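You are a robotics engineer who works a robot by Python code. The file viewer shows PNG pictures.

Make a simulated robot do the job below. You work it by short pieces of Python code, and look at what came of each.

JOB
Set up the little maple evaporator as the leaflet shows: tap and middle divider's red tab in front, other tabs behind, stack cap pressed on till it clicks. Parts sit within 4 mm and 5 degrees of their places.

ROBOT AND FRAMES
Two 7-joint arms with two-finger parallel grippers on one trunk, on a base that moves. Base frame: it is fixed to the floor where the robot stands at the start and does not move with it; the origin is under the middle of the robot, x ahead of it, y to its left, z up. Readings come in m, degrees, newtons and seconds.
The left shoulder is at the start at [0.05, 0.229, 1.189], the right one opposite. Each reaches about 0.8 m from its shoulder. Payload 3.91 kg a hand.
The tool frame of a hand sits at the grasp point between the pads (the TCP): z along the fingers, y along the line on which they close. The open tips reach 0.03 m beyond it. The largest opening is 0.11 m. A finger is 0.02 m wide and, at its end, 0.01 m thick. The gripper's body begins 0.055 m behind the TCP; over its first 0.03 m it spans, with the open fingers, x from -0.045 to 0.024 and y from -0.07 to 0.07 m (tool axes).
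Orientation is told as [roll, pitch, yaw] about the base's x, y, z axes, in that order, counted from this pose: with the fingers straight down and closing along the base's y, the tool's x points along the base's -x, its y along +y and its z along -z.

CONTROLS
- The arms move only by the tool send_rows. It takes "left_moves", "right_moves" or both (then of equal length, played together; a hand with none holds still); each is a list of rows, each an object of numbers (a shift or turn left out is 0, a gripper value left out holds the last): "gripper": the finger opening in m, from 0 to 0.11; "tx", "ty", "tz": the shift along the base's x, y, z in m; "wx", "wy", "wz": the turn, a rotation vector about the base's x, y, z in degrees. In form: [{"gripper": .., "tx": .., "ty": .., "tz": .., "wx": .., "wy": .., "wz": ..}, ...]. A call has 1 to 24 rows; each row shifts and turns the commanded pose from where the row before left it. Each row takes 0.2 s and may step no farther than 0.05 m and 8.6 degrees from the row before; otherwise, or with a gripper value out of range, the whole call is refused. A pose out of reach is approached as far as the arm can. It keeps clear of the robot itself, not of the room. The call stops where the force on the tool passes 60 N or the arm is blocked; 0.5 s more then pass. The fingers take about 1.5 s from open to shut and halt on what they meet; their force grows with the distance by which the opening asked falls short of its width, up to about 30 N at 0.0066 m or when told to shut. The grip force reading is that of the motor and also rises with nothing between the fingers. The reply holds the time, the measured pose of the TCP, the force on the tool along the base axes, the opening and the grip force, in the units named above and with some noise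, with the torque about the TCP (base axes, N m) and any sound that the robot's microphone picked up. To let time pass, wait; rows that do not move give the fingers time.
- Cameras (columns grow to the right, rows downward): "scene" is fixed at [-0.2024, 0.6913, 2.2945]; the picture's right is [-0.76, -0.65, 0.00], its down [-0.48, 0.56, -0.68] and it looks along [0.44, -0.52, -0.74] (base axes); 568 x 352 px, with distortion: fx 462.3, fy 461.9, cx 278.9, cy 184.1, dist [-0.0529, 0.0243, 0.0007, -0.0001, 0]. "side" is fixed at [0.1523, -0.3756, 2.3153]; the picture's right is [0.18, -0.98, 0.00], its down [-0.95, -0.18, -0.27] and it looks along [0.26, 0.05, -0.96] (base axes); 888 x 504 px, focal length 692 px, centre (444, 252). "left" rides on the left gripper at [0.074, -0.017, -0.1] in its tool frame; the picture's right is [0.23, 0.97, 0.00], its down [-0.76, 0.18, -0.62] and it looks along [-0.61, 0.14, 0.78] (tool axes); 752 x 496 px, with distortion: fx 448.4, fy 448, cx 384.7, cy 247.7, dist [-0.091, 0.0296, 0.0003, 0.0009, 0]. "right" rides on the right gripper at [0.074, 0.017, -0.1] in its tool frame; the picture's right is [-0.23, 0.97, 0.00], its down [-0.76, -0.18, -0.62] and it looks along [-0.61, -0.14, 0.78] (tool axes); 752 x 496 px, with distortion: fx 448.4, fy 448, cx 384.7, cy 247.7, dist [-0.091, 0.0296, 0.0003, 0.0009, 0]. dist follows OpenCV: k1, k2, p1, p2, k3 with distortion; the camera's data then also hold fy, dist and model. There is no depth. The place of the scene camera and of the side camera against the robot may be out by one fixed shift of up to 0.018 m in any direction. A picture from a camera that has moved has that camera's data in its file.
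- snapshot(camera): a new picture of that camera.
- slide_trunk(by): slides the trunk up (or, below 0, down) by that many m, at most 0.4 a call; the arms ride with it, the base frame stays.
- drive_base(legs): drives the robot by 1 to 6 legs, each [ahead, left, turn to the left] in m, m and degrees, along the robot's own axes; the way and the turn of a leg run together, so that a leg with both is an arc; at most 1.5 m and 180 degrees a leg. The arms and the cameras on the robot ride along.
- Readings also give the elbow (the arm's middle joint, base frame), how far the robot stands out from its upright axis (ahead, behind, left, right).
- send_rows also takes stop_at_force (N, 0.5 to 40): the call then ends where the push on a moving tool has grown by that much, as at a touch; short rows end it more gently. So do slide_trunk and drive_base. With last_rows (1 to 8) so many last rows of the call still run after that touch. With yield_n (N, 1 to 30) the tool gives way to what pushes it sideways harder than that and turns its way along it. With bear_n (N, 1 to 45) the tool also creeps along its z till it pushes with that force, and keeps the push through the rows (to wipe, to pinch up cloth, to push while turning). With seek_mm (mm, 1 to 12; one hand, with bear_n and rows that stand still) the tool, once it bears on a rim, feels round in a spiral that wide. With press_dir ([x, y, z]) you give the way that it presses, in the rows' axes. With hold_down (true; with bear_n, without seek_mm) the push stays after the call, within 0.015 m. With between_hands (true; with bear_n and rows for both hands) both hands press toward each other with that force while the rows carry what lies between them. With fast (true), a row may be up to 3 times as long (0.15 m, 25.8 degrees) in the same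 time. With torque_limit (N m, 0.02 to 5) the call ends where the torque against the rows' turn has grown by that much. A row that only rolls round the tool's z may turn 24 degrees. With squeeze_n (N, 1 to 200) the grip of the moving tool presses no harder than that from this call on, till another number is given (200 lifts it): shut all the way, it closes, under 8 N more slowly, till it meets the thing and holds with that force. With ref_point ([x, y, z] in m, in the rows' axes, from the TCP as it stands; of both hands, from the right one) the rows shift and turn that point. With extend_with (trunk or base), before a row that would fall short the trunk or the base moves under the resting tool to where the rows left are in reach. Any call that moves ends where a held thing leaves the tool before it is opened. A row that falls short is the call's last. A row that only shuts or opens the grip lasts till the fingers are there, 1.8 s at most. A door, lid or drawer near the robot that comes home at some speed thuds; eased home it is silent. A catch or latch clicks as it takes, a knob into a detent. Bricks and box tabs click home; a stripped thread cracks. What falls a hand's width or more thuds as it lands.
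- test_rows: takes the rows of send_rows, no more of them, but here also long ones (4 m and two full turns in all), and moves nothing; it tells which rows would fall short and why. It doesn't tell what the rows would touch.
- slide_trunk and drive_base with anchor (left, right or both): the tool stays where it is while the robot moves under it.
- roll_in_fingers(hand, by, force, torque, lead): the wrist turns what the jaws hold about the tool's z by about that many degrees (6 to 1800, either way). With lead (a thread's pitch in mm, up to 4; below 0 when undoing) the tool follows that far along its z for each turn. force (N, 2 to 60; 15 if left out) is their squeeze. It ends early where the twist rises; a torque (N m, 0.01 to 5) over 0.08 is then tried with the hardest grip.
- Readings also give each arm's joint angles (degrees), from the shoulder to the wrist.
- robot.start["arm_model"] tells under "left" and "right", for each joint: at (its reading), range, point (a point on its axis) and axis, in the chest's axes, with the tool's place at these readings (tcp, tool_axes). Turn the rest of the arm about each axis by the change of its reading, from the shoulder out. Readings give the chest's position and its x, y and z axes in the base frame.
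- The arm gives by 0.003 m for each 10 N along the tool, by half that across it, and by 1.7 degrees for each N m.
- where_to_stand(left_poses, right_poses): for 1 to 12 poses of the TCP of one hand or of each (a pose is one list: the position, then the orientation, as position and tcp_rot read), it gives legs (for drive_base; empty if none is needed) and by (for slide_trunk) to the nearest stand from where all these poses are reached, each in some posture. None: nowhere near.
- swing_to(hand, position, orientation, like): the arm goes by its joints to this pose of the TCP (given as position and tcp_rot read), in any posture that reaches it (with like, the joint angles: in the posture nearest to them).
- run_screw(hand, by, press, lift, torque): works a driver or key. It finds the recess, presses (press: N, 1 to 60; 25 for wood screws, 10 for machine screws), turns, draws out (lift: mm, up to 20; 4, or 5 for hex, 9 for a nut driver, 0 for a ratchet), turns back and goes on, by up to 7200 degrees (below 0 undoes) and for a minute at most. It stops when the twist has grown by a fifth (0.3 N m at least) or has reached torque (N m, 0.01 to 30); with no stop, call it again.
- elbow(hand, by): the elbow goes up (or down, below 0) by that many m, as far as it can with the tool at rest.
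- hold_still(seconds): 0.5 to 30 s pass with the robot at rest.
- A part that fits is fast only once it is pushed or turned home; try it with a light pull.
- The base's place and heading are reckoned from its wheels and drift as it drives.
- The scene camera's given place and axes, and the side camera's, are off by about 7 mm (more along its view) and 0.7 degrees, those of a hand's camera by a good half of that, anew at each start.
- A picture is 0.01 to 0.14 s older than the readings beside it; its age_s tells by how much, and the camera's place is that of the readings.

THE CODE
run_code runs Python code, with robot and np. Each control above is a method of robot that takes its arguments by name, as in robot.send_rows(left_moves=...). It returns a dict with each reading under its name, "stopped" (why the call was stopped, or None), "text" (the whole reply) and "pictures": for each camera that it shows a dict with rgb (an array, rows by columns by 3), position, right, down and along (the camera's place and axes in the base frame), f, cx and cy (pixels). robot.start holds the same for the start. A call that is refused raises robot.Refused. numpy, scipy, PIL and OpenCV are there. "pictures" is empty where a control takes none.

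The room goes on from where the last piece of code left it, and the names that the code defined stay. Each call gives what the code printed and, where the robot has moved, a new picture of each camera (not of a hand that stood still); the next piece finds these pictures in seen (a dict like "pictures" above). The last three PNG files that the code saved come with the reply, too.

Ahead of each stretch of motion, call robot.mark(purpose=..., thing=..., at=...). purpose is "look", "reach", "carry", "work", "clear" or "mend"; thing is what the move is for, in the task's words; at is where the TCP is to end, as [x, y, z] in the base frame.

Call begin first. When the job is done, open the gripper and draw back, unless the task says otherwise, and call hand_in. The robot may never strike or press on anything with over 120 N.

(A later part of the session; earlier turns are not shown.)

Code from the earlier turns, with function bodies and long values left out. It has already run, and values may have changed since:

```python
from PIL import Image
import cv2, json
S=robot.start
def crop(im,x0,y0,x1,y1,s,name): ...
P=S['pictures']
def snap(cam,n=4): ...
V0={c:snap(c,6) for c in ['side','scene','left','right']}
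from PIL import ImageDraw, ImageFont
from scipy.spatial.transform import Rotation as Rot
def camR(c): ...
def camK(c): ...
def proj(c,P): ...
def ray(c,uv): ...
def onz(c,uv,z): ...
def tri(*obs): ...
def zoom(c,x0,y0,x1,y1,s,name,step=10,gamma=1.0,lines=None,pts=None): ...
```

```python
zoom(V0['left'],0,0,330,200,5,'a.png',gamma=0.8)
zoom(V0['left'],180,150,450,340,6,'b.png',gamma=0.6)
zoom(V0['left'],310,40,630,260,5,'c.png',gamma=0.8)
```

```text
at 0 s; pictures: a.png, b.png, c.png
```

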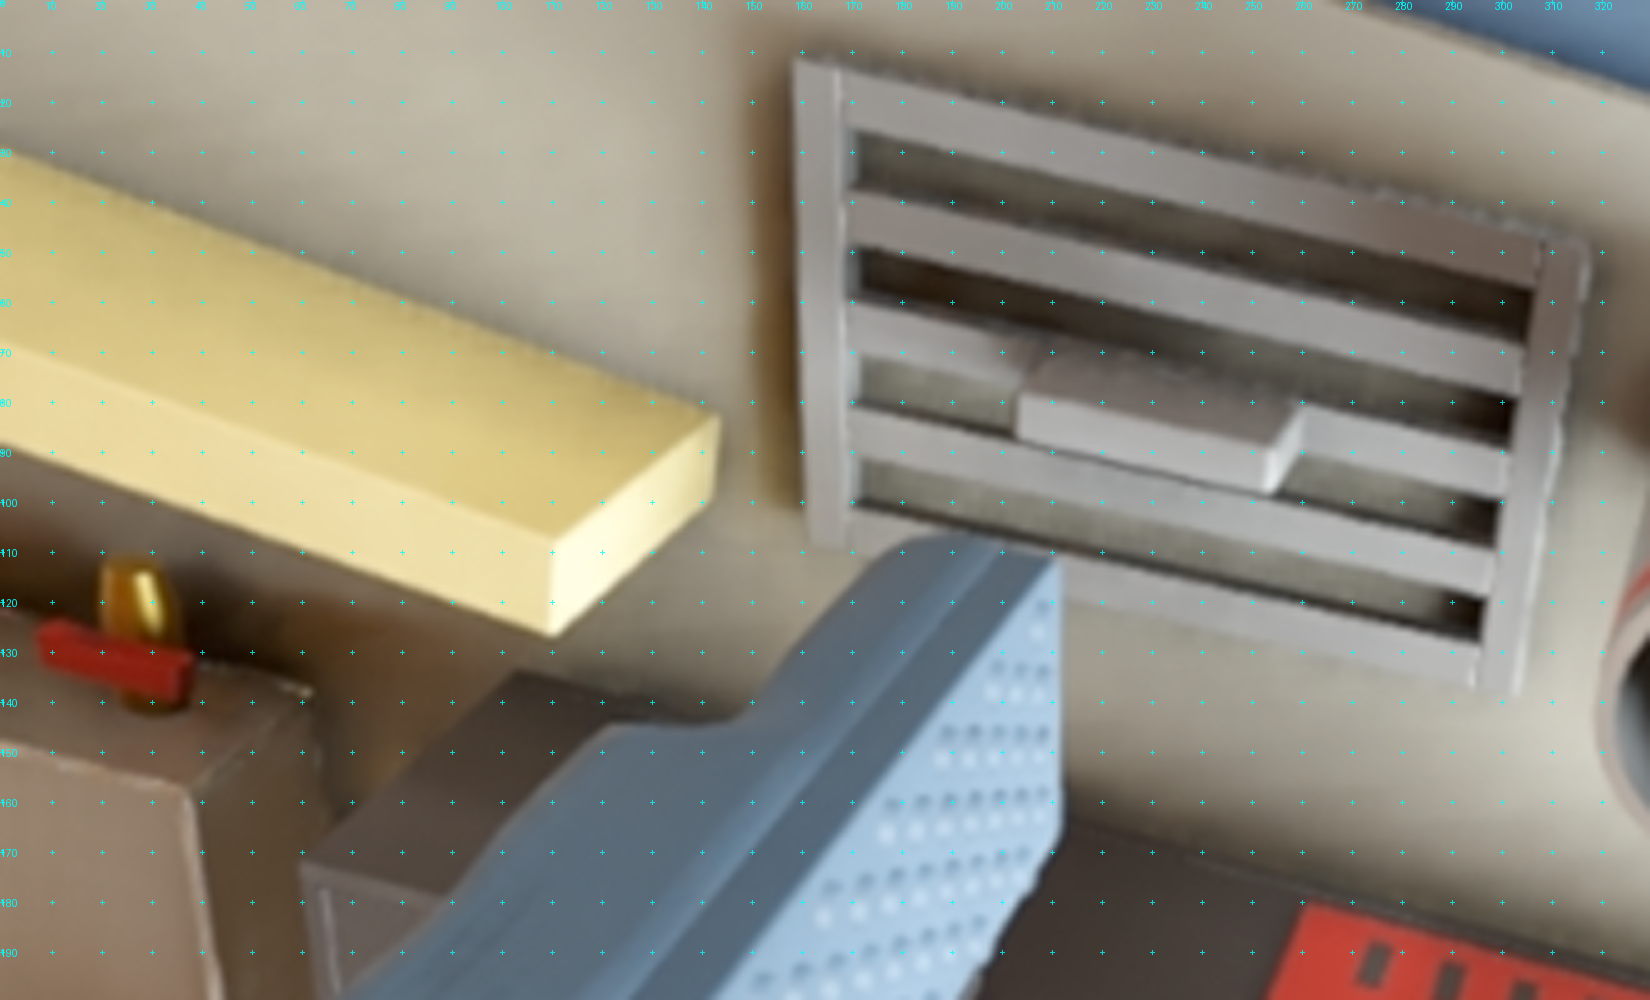

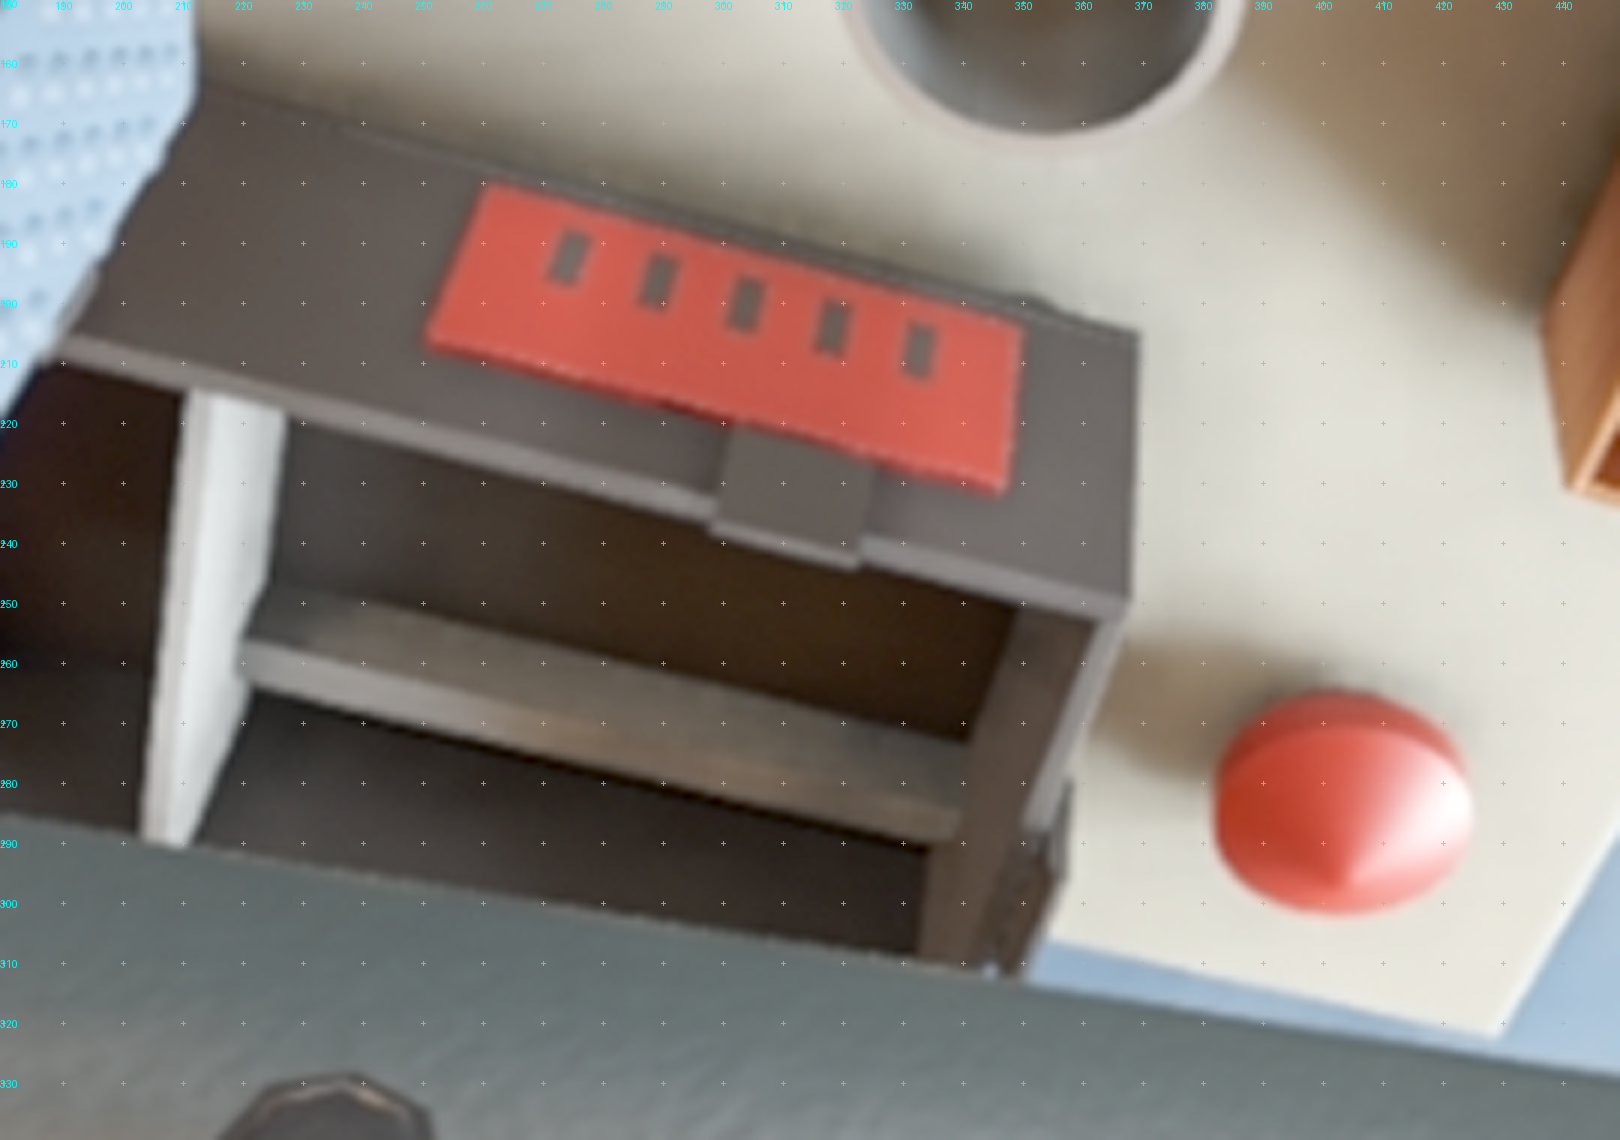

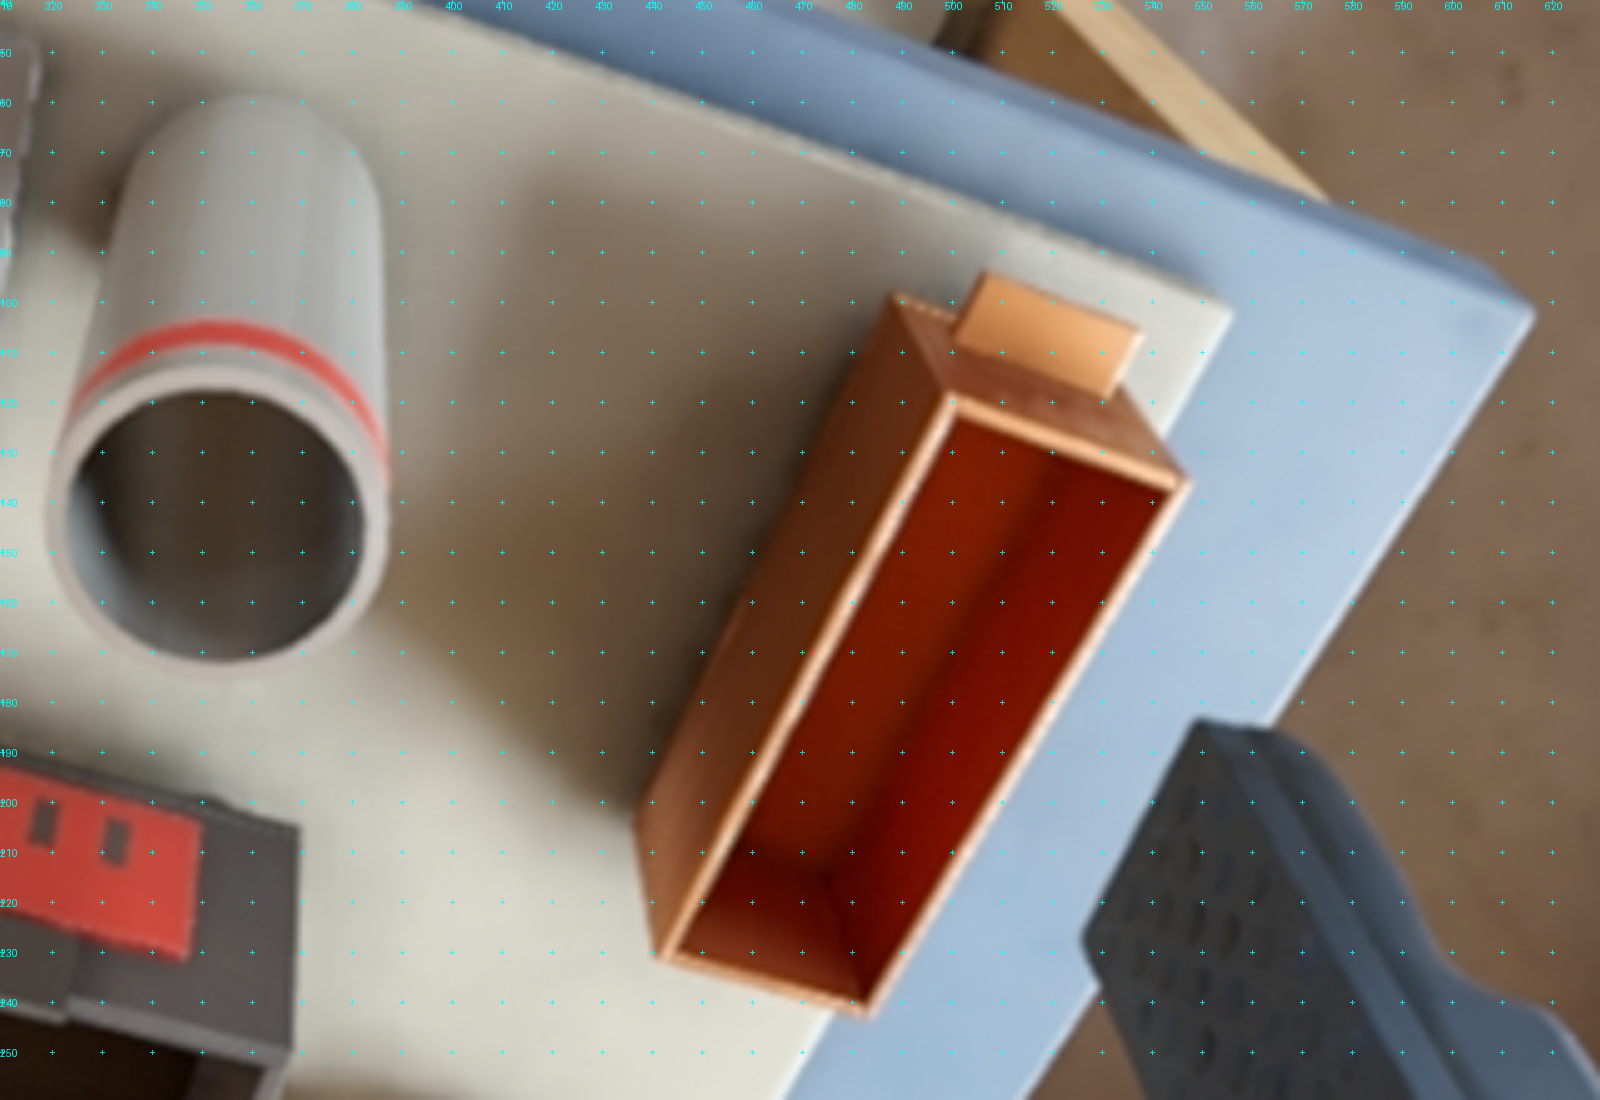

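```python
zoom(V0['right'],100,150,380,360,6,'a.png',gamma=0.8)
zoom(V0['right'],360,150,640,340,6,'b.png',gamma=0.7)
zoom(V0['side'],180,155,420,285,7,'c.png',gamma=0.8)
```

```text
at 0 s; pictures: a.png, b.png, c.png
```

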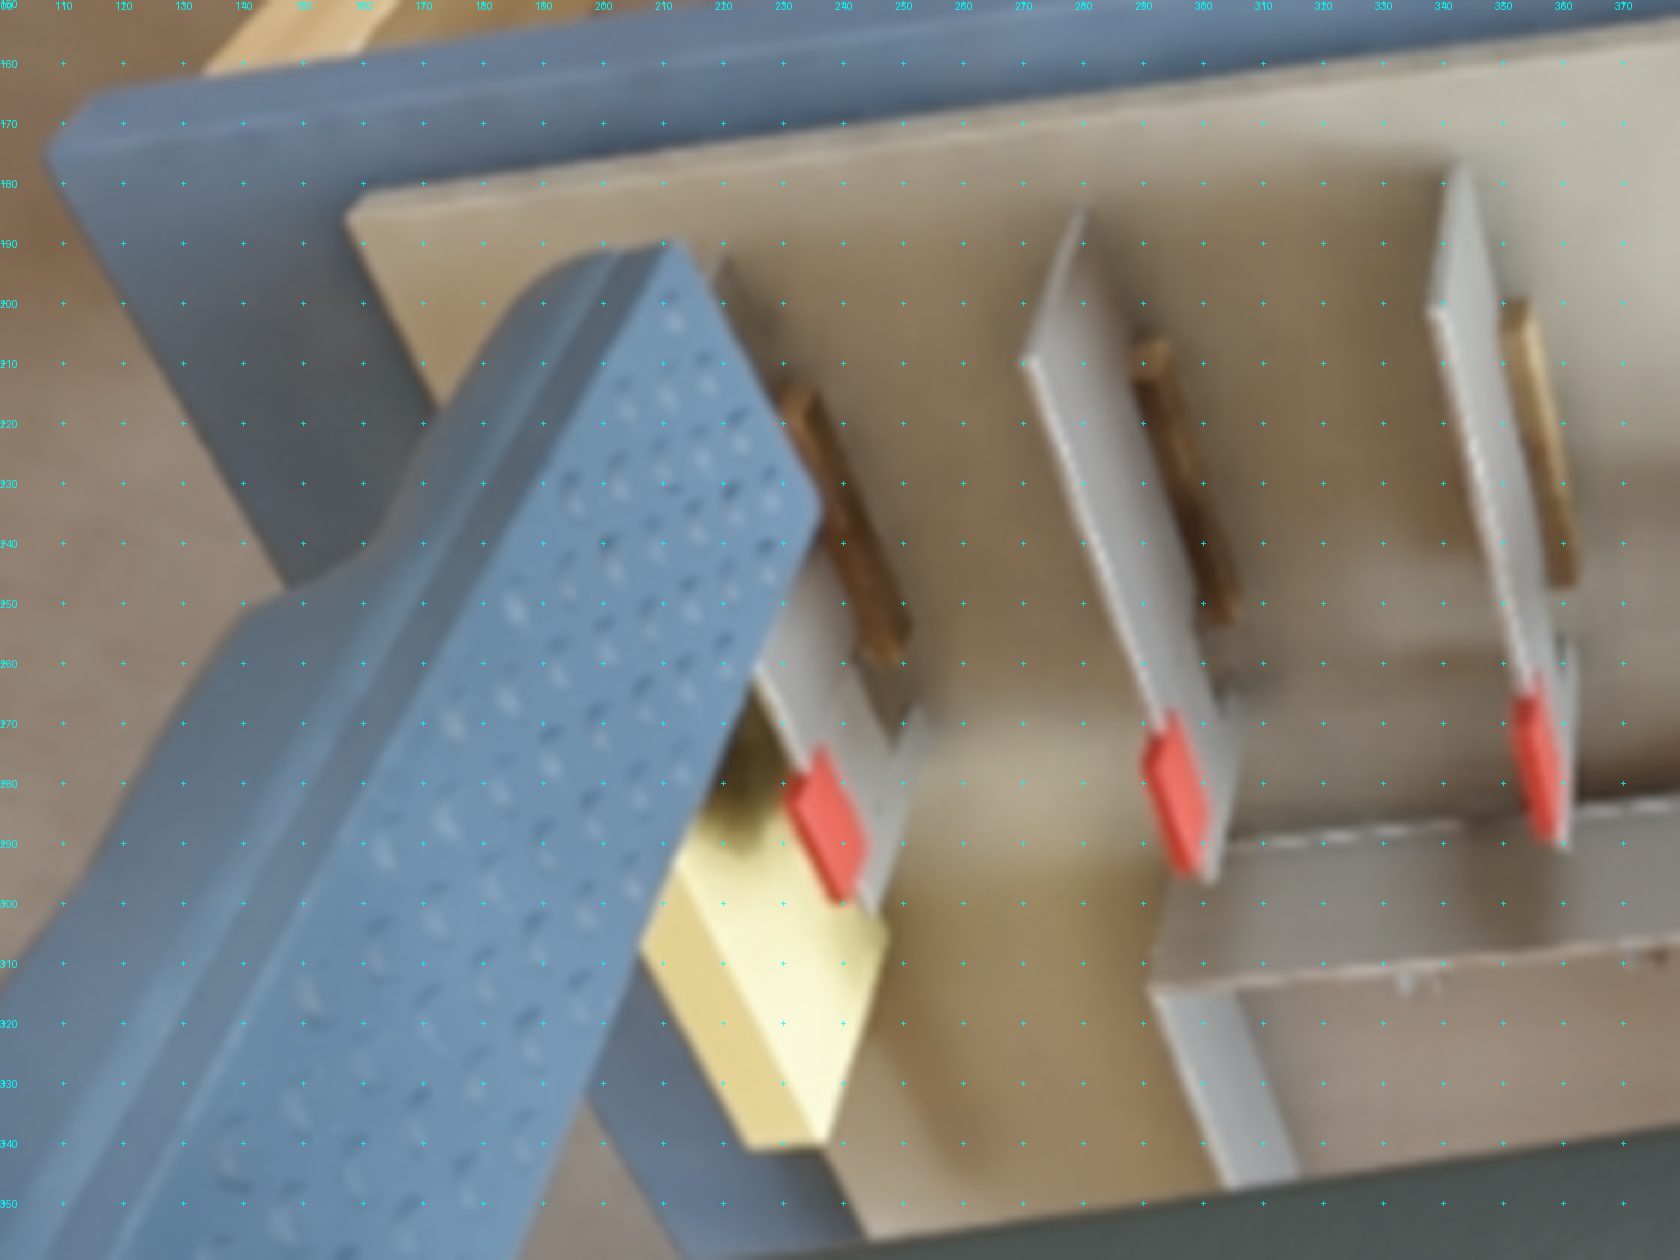

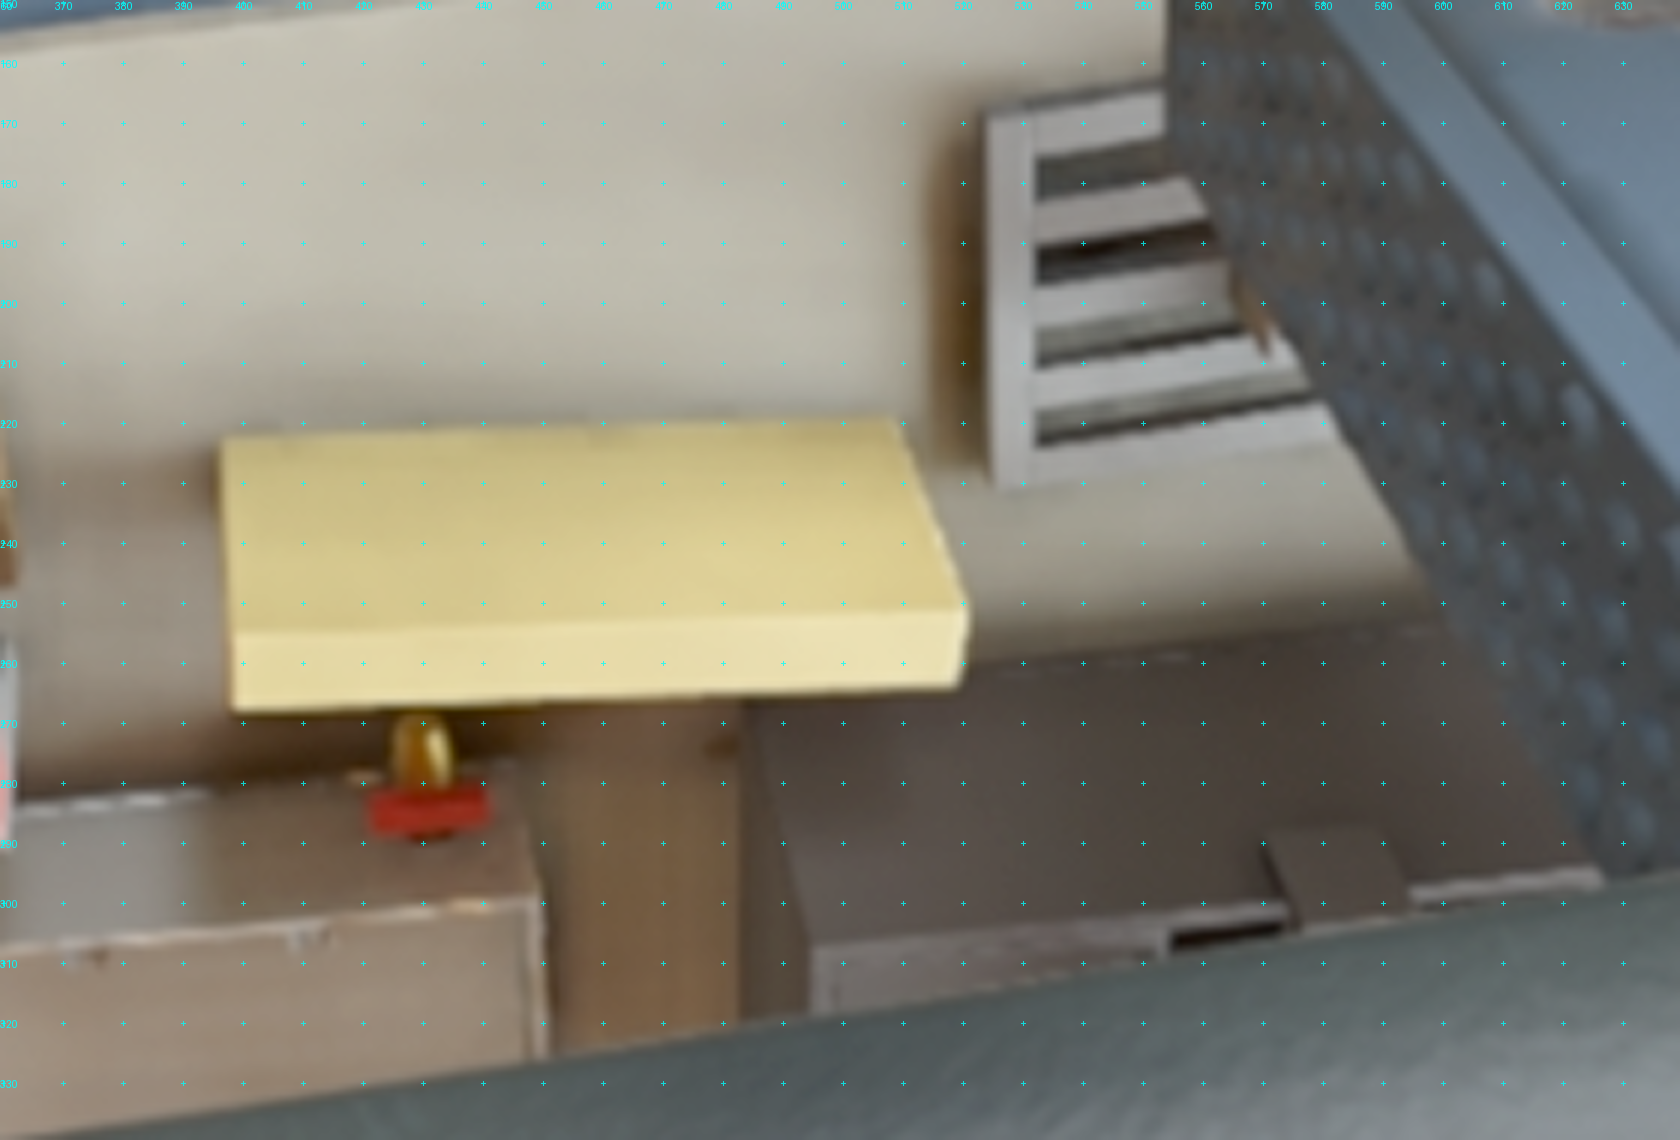

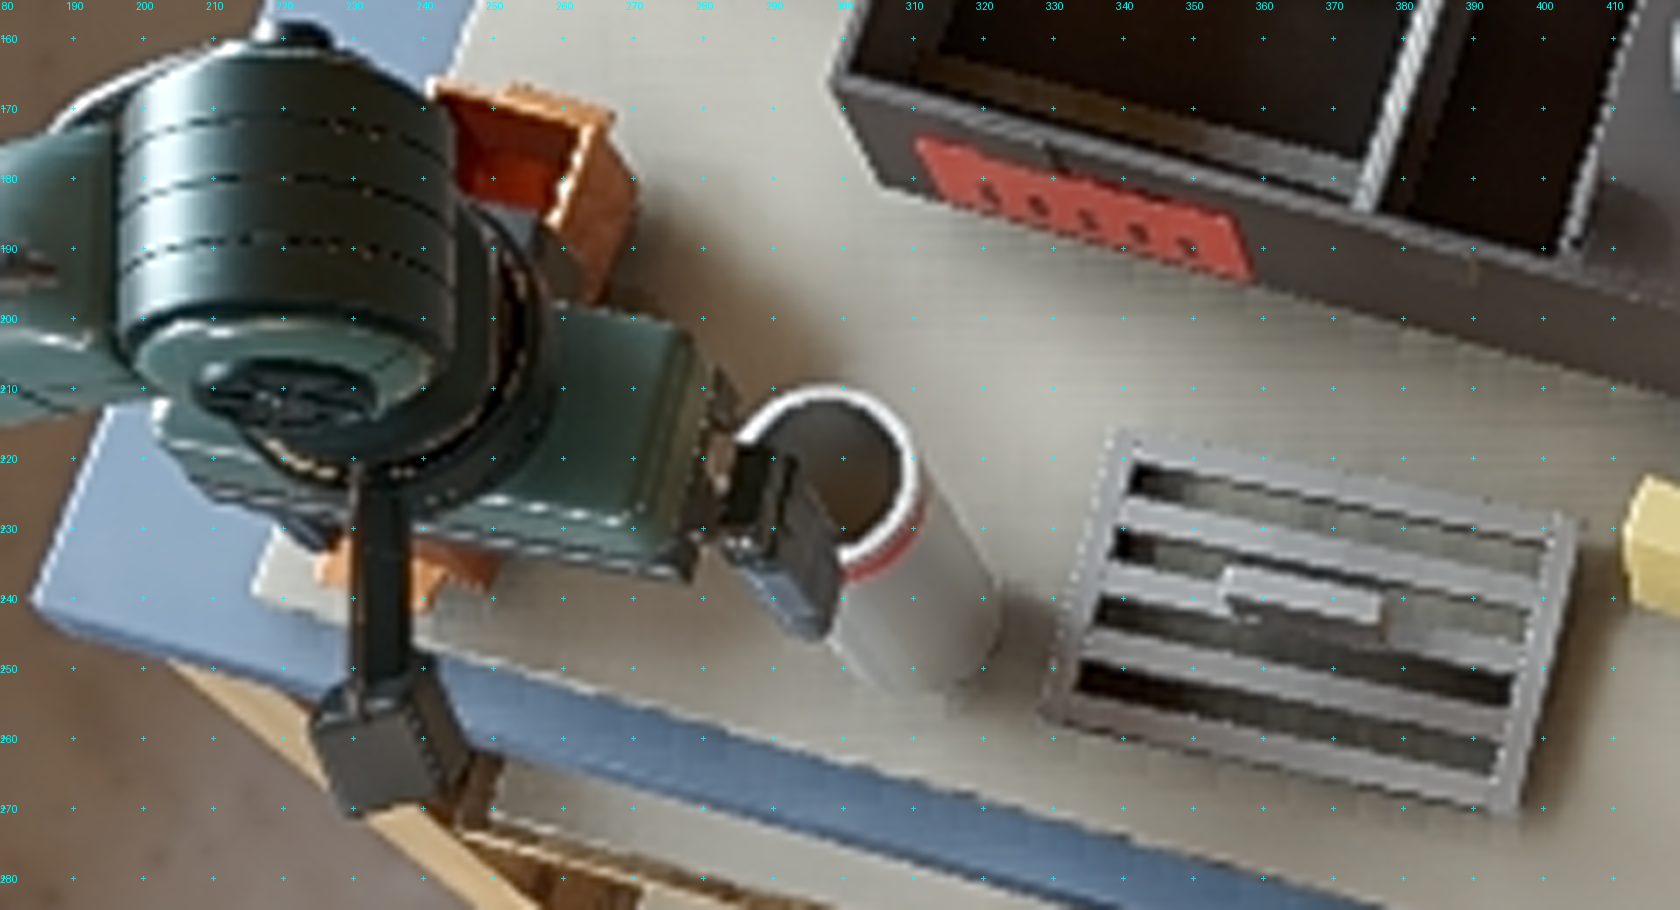

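```python
zoom(V0['scene'],105,160,300,320,8,'a.png',gamma=0.7)
zoom(V0['scene'],255,110,395,250,10,'b.png',gamma=0.8)
# leaflet rectified
src=np.float32([[498.7,16.8],[711.5,68.5],[656.5,188],[473.5,141]])
H=cv2.getPerspectiveTransform(src,np.float32([[0,0],[1600,0],[1600,1200],[0,1200]]))
Image.fromarray(cv2.warpPerspective(V0['side']['rgb'],H,(1600,1200),flags=cv2.INTER_LANCZOS4)).save('c.png')
```

```text
at 0 s; pictures: a.png, b.png, c.png
```

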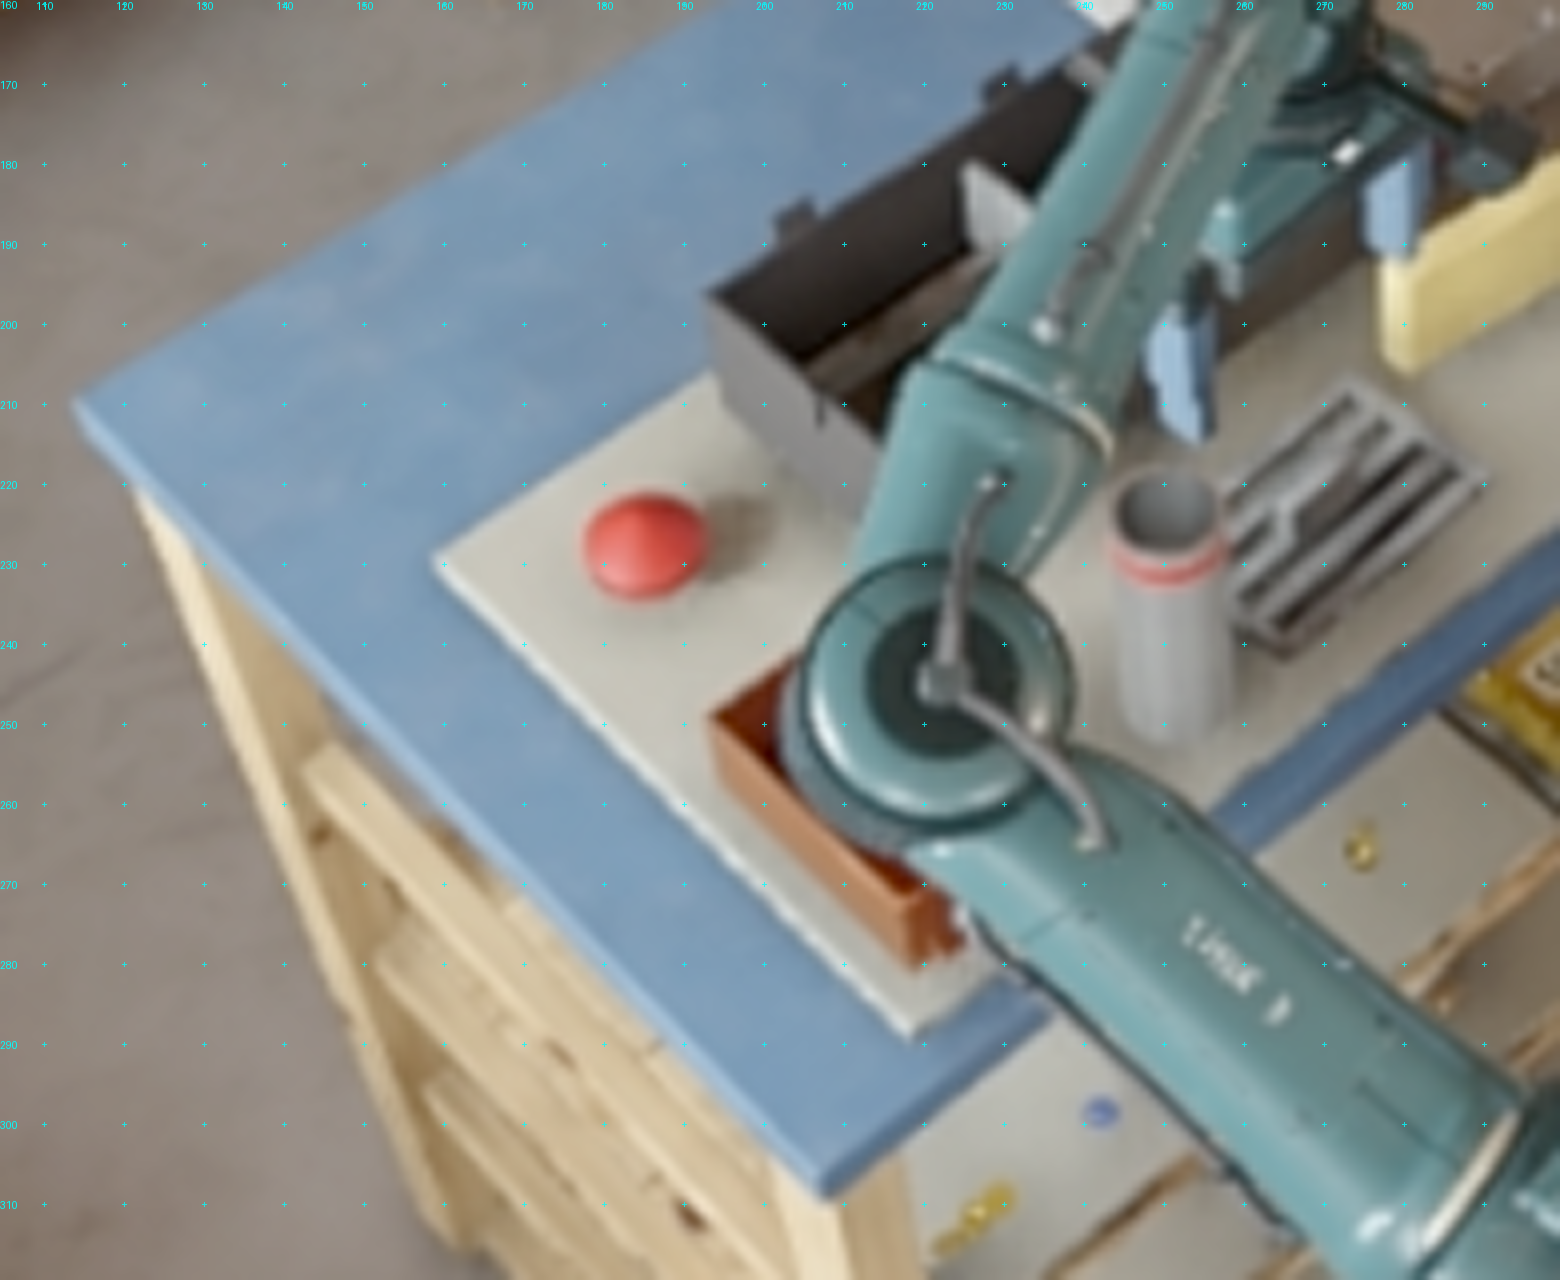

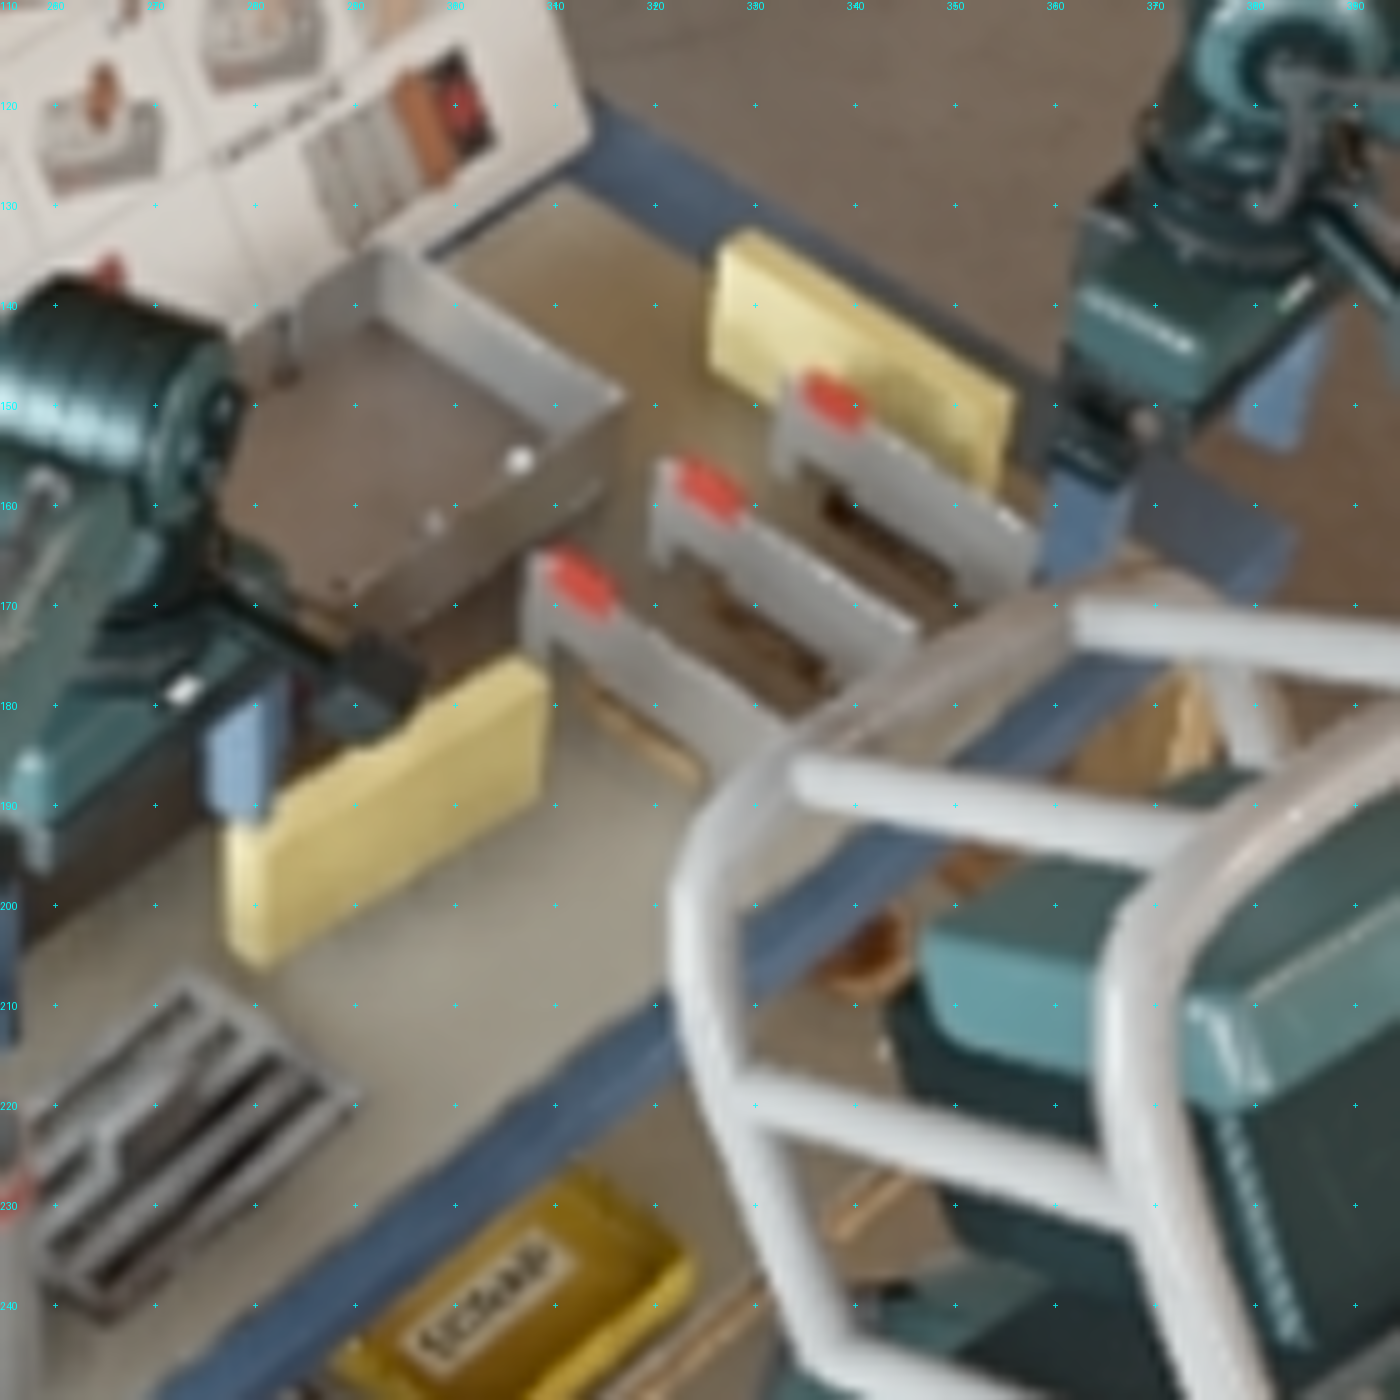

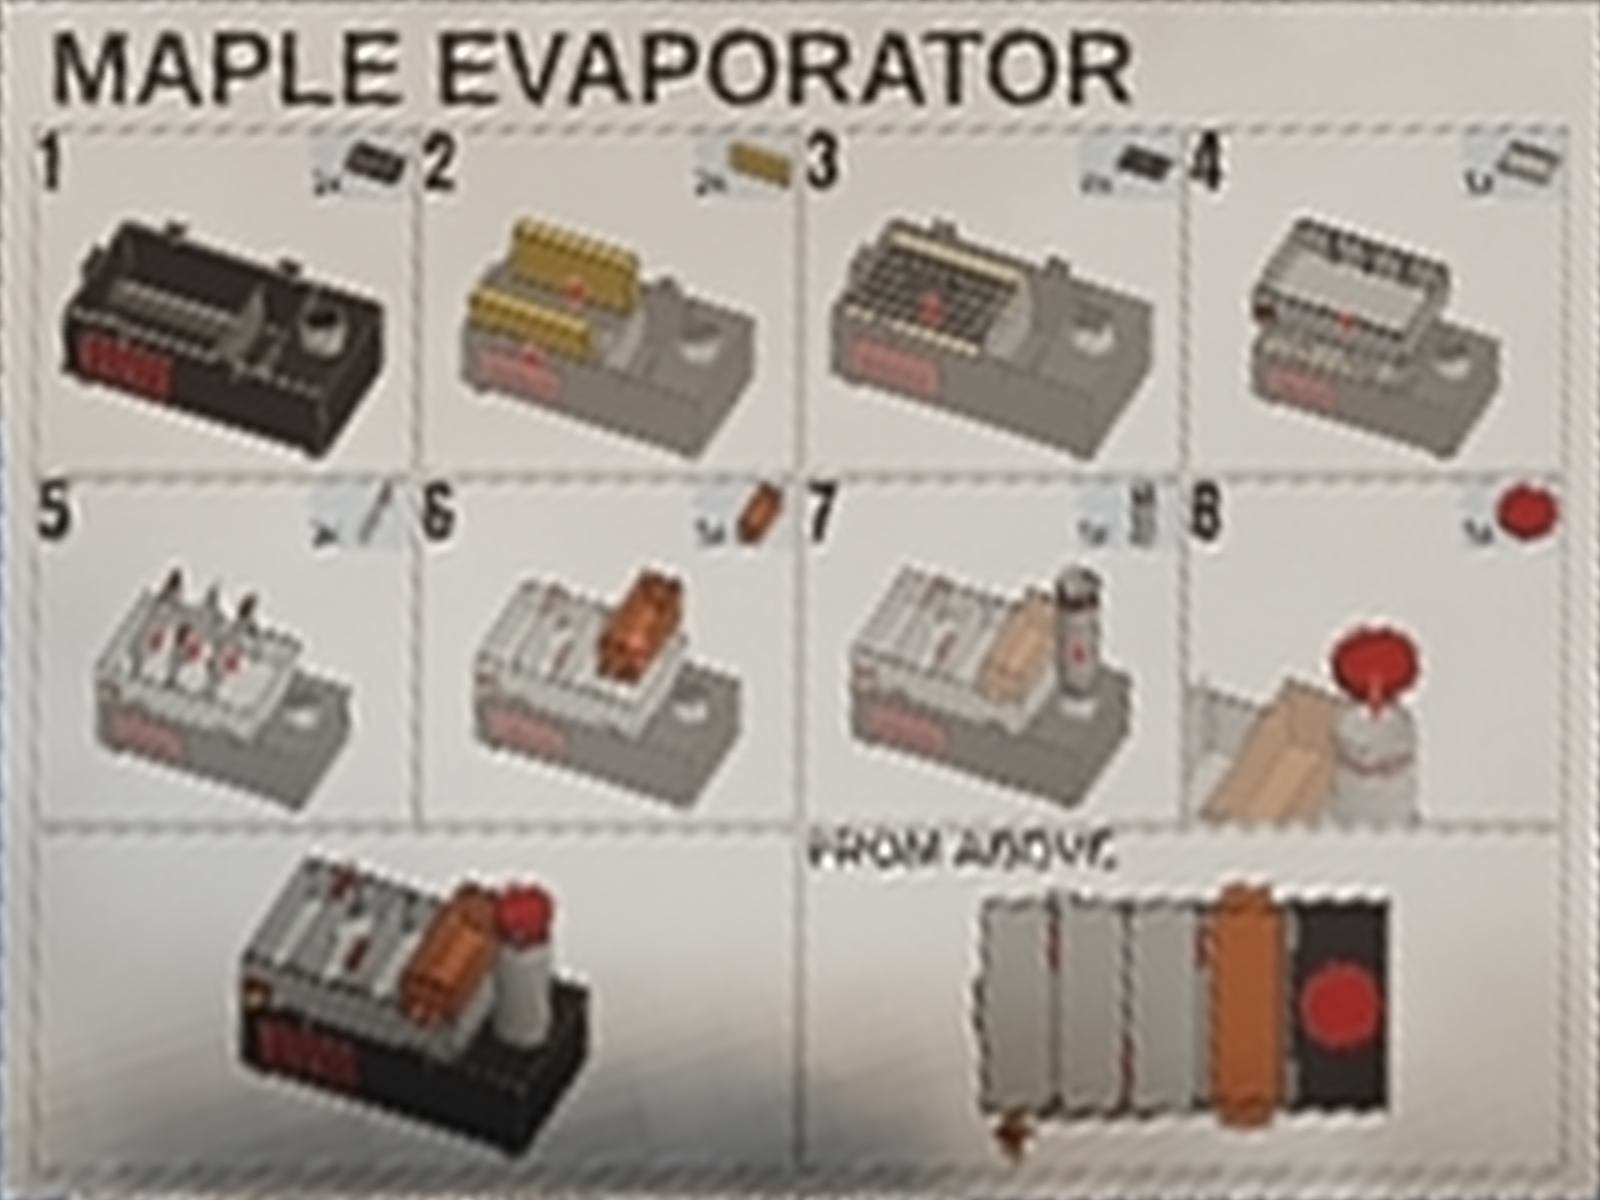

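```python
R0=np.diag([-1.,1,-1])
def toolR(rpy): return Rot.from_euler('xyz',rpy,degrees=True).as_matrix()@R0
for h in ['left','right']:
    p=np.array(S[h+'_position']); R=toolR(S[h+'_tcp_rot'])
    pts=np.array([[x,y,.03] for y in(-.055,.055) for x in (.01,-.01)])
    print(h,proj(V0[h],p+pts@R.T), (V0[h]['position']-p)@R, camR(V0[h])@R)
zoom(V0['right'],530,90,752,260,6,'a.png',gamma=0.7)
VIEWS={'side0':('side',V0['side']),'scene0':('scene',V0['scene']),'L0':('left',V0['left']),'R0':('right',V0['right'])}
OBS={}
OBS['side0']=dict(matBL=(270.3,94.8),matBR=(637.7,189.5),matFR=(604,345.5),matFL=(215,239),tabFL=(183.5,240.5),tabFR=(633,364.5),
 fbFL=(298.2,166.3),fbBL=(320.7,103.8),fbFR=(437.5,203),fbFLb=(305.5,181),fbFRb=(437,215.5),v1=(320.7,182.3),v2=(327.7,184),v3=(335,185.8),v4=(342,187.7),v5=(349,189.7),
 dTL=(310.3,174),dTR=(355.7,185.3),dBR=(358.7,195),dBL=(314.3,183.3),aBL=(414.8,222.3),aBR=(482.3,247.3),aFR=(479.3,255.7),aFL=(411.5,230.3),aFLb=(412.5,240.2),aFRb=(477.7,264.2),
 bBL=(611.3,230.2),bBR=(620.3,232.5),bFR=(604.8,301.2),bBLb=(603.5,239.5),pFL=(464.5,205.5),pFR=(567.5,232.7),pBR=(582.5,169.5),tap=(471.7,216.7),
 gBL=(338.3,215.3),gBR=(405.3,228.3),gFR=(396.5,271.3),gFL=(328.3,257),apex=(285.5,125.3),stk=(297,221.7),d1B=(513.3,236),d1F=(495.5,302),d2B=(550.5,247),d2F=(533.7,312.5),d3B=(588.3,256.5))
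OBS['L0']=dict(matBL=(429.3,322.5),matFL=(556.3,102),tabFL=(616.8,102.5),fbFL=(368,249.5),fbFLb=(369.5,204.7),fbFR=(59.7,172.3),fbFRb=(103,133.5),
 v1=(332.7,207.8),v2=(318.3,204),v3=(303.7,200.3),v4=(289,196.3),v5=(274.2,192.3),dTL=(347,232),dTR=(250,206.5),dBR=(260.7,179.7),dBL=(350,203.7),
 aBL=(110.3,126.7),aFL=(110.3,107.7),aFLb=(143.5,82.5),pFL=(37.5,157.3),tap=(22.5,131.5),gFR=(158.3,11.3),gFL=(317.5,49),gBL=(303.5,138.5),gBR=(161,108.5),apex=(403.3,297),stk=(352.8,144.5))
OBS['R0']=dict(tabFR=(106.7,175.7),matFR=(157,185.5),aFR=(398,255),aBR=(398.3,268),aBL=(519.3,263.7),aFL=(521,250.5),aFRb=(396.3,222.3),aFLb=(509,219),
 bBL=(237,340.3),bBR=(224.3,341),bBLb=(247.7,305),pFR=(290.7,314),pFL=(449.7,298.7),tap=(431,284.3),fbFR=(494.5,306.7),gFR=(523.7,169),gBR=(525,231.3),
 d1F=(338.7,201.3),d1B=(360,290.7),d2F=(270.7,209.5),d2B=(301,296.5),d3B=(244.5,301.7))
OBS['scene0']=dict(tabFL=(207,307.5),matBL=(158.3,229.7),matFL=(218,288.7),matBR=(310.5,127.5),fbBL=(192.5,196),stk=(250.3,223.7),bBL=(326.5,134),bBR=(329.5,132),bFR=(356,149),
 aFR=(309.5,177.7),aBR=(306.7,175),aFLb=(280.3,206.5),pFR=(317,149),pBR=(293,134),gBR=(273.5,206),gFR=(290.7,219),d2F=(346,162.3),d1B=(308,164.5),d2B=(321,155.3))
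CAL={k:np.zeros(6) for k in ['side','scene','left','right']}
def fix(c,name,cal=None):
    d=(CAL[name] if cal is None else cal); R=camR(c); o=dict(c)
    o['position']=c['position']+d[:3]@R
    R2=Rot.from_rotvec(d[3:]).as_matrix().T@R
    o['right'],o['down'],o['along']=R2
    return o
for k in OBS['side0']:
    o=[(VIEWS[v][1],OBS[v][k]) for v in OBS if k in OBS[v]]
    if len(o)>1: print(k,*tri(*o))
```

```text
left [[218.8445 116.9579]
 [218.0735 172.958 ]
 [550.394  187.2397]
 [526.244  233.1376]] [ 0.0727 -0.0176 -0.1003] [[ 0.228   0.9737 -0.001 ]
 [-0.7616  0.1777 -0.6233]
 [-0.6067  0.1429  0.782 ]]
right [[225.4175 187.7628]
 [248.9469 233.4633]
 [556.5507 117.9935]
 [556.7294 173.7059]] [ 0.0737  0.0156 -0.1006] [[-0.2267  0.974   0.0001]
 [-0.7613 -0.1771 -0.6237]
 [-0.6075 -0.1414  0.7817]]
matBL [0.8594 0.1683 0.8406] [1.73, 4.09, 2.18]
matBR [ 0.7808 -0.7033  0.8477] [2.97, 1.39]
matFR [ 0.3987 -0.6744  0.8616] [4.87, 8.1]
matFL [0.4845 0.199  0.8522] [1.11, 14.31, 3.67]
tabFL [0.4696 0.2714 0.8405] [1.79, 12.87, 2.96]
tabFR [ 0.3712 -0.739   0.8558] [4.7, 7.91]
fbFL [0.6553 0.0303 0.9342] [2.54, 4.72]
fbBL [0.8043 0.0171 0.9577] [2.26, 1.25]
fbFR [ 0.6117 -0.2792  0.9616] [4.54, 8.94, 2.45]
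fbFLb [0.6532 0.0299 0.8489] [3.12, 5.44]
fbFRb [ 0.6096 -0.2774  0.8846] [4.37, 9.16]
v1 [ 0.6407 -0.0155  0.8915] [3.44, 6.39]
v2 [ 0.6378 -0.0324  0.8946] [3.67, 6.92]
v3 [ 0.6355 -0.0494  0.8969] [3.74, 7.14]
v4 [ 0.6323 -0.0661  0.9   ] [3.9, 7.55]
v5 [ 0.6291 -0.0825  0.9031] [3.99, 7.82]
dTL [0.6462 0.0039 0.9226] [2.71, 5.08]
dTR [ 0.63   -0.1014  0.9366] [4.05, 8.21]
dBR [ 0.6266 -0.1019  0.8865] [3.75, 7.33]
dBL [0.644  0.004  0.8697] [3.08, 5.56]
aBL [ 0.5695 -0.2389  0.9344] [4.97, 9.64, 2.1]
aBR [ 0.5603 -0.3872  0.9154] [2.61, 5.1, 1.79]
aFR [ 0.542  -0.3838  0.9127] [2.57, 5.57, 2.11]
aFL [ 0.55   -0.2358  0.9342] [5.57, 10.45, 3.14]
aFLb [ 0.559  -0.233   0.8558] [2.2, 17.28, 3.52, 3.91]
aFRb [ 0.5382 -0.3843  0.837 ] [2.29, 3.53]
bBL [ 0.6462 -0.6505  0.9188] [3.42, 9.18, 2.61]
bBR [ 0.6436 -0.6698  0.9196] [3.4, 9.66, 2.62]
bFR [ 0.4926 -0.6466  0.9231] [2.66, 1.26]
bBLb [ 0.6337 -0.6483  0.8576] [4.13, 5.62]
pFL [ 0.6329 -0.334   0.9135] [4.65, 8.28, 2.02]
pFR [ 0.6334 -0.5637  0.8937] [3.67, 7.97, 2.51]
pBR [ 0.7829 -0.5685  0.8958] [2.09, 1.0]
tap [ 0.6148 -0.3547  0.898 ] [5.42, 8.77, 2.73]
gBL [ 0.5792 -0.0629  0.862 ] [4.05, 8.12]
gBR [ 0.5812 -0.2135  0.8605] [2.56, 15.85, 3.13, 3.36]
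gFR [ 0.4826 -0.2107  0.8601] [1.65, 20.66, 4.61, 4.64]
gFL [ 0.4766 -0.0632  0.8794] [4.34, 10.24]
apex [0.7695 0.1013 0.8784] [1.23, 1.92]
stk [ 0.5183 -0.0109  0.9904] [2.03, 17.52, 3.16]
d1B [ 0.6002 -0.4491  0.9039] [3.02, 5.9, 1.87]
d1F [ 0.4448 -0.4348  0.9082] [3.21, 5.54]
d2B [ 0.5899 -0.5307  0.9065] [3.32, 7.61, 2.15]
d2F [ 0.4348 -0.5071  0.9564] [2.06, 22.75, 7.15]
d3B [ 0.571  -0.61    0.9184] [4.1, 6.09]
at 0 s; pictures: a.png
```

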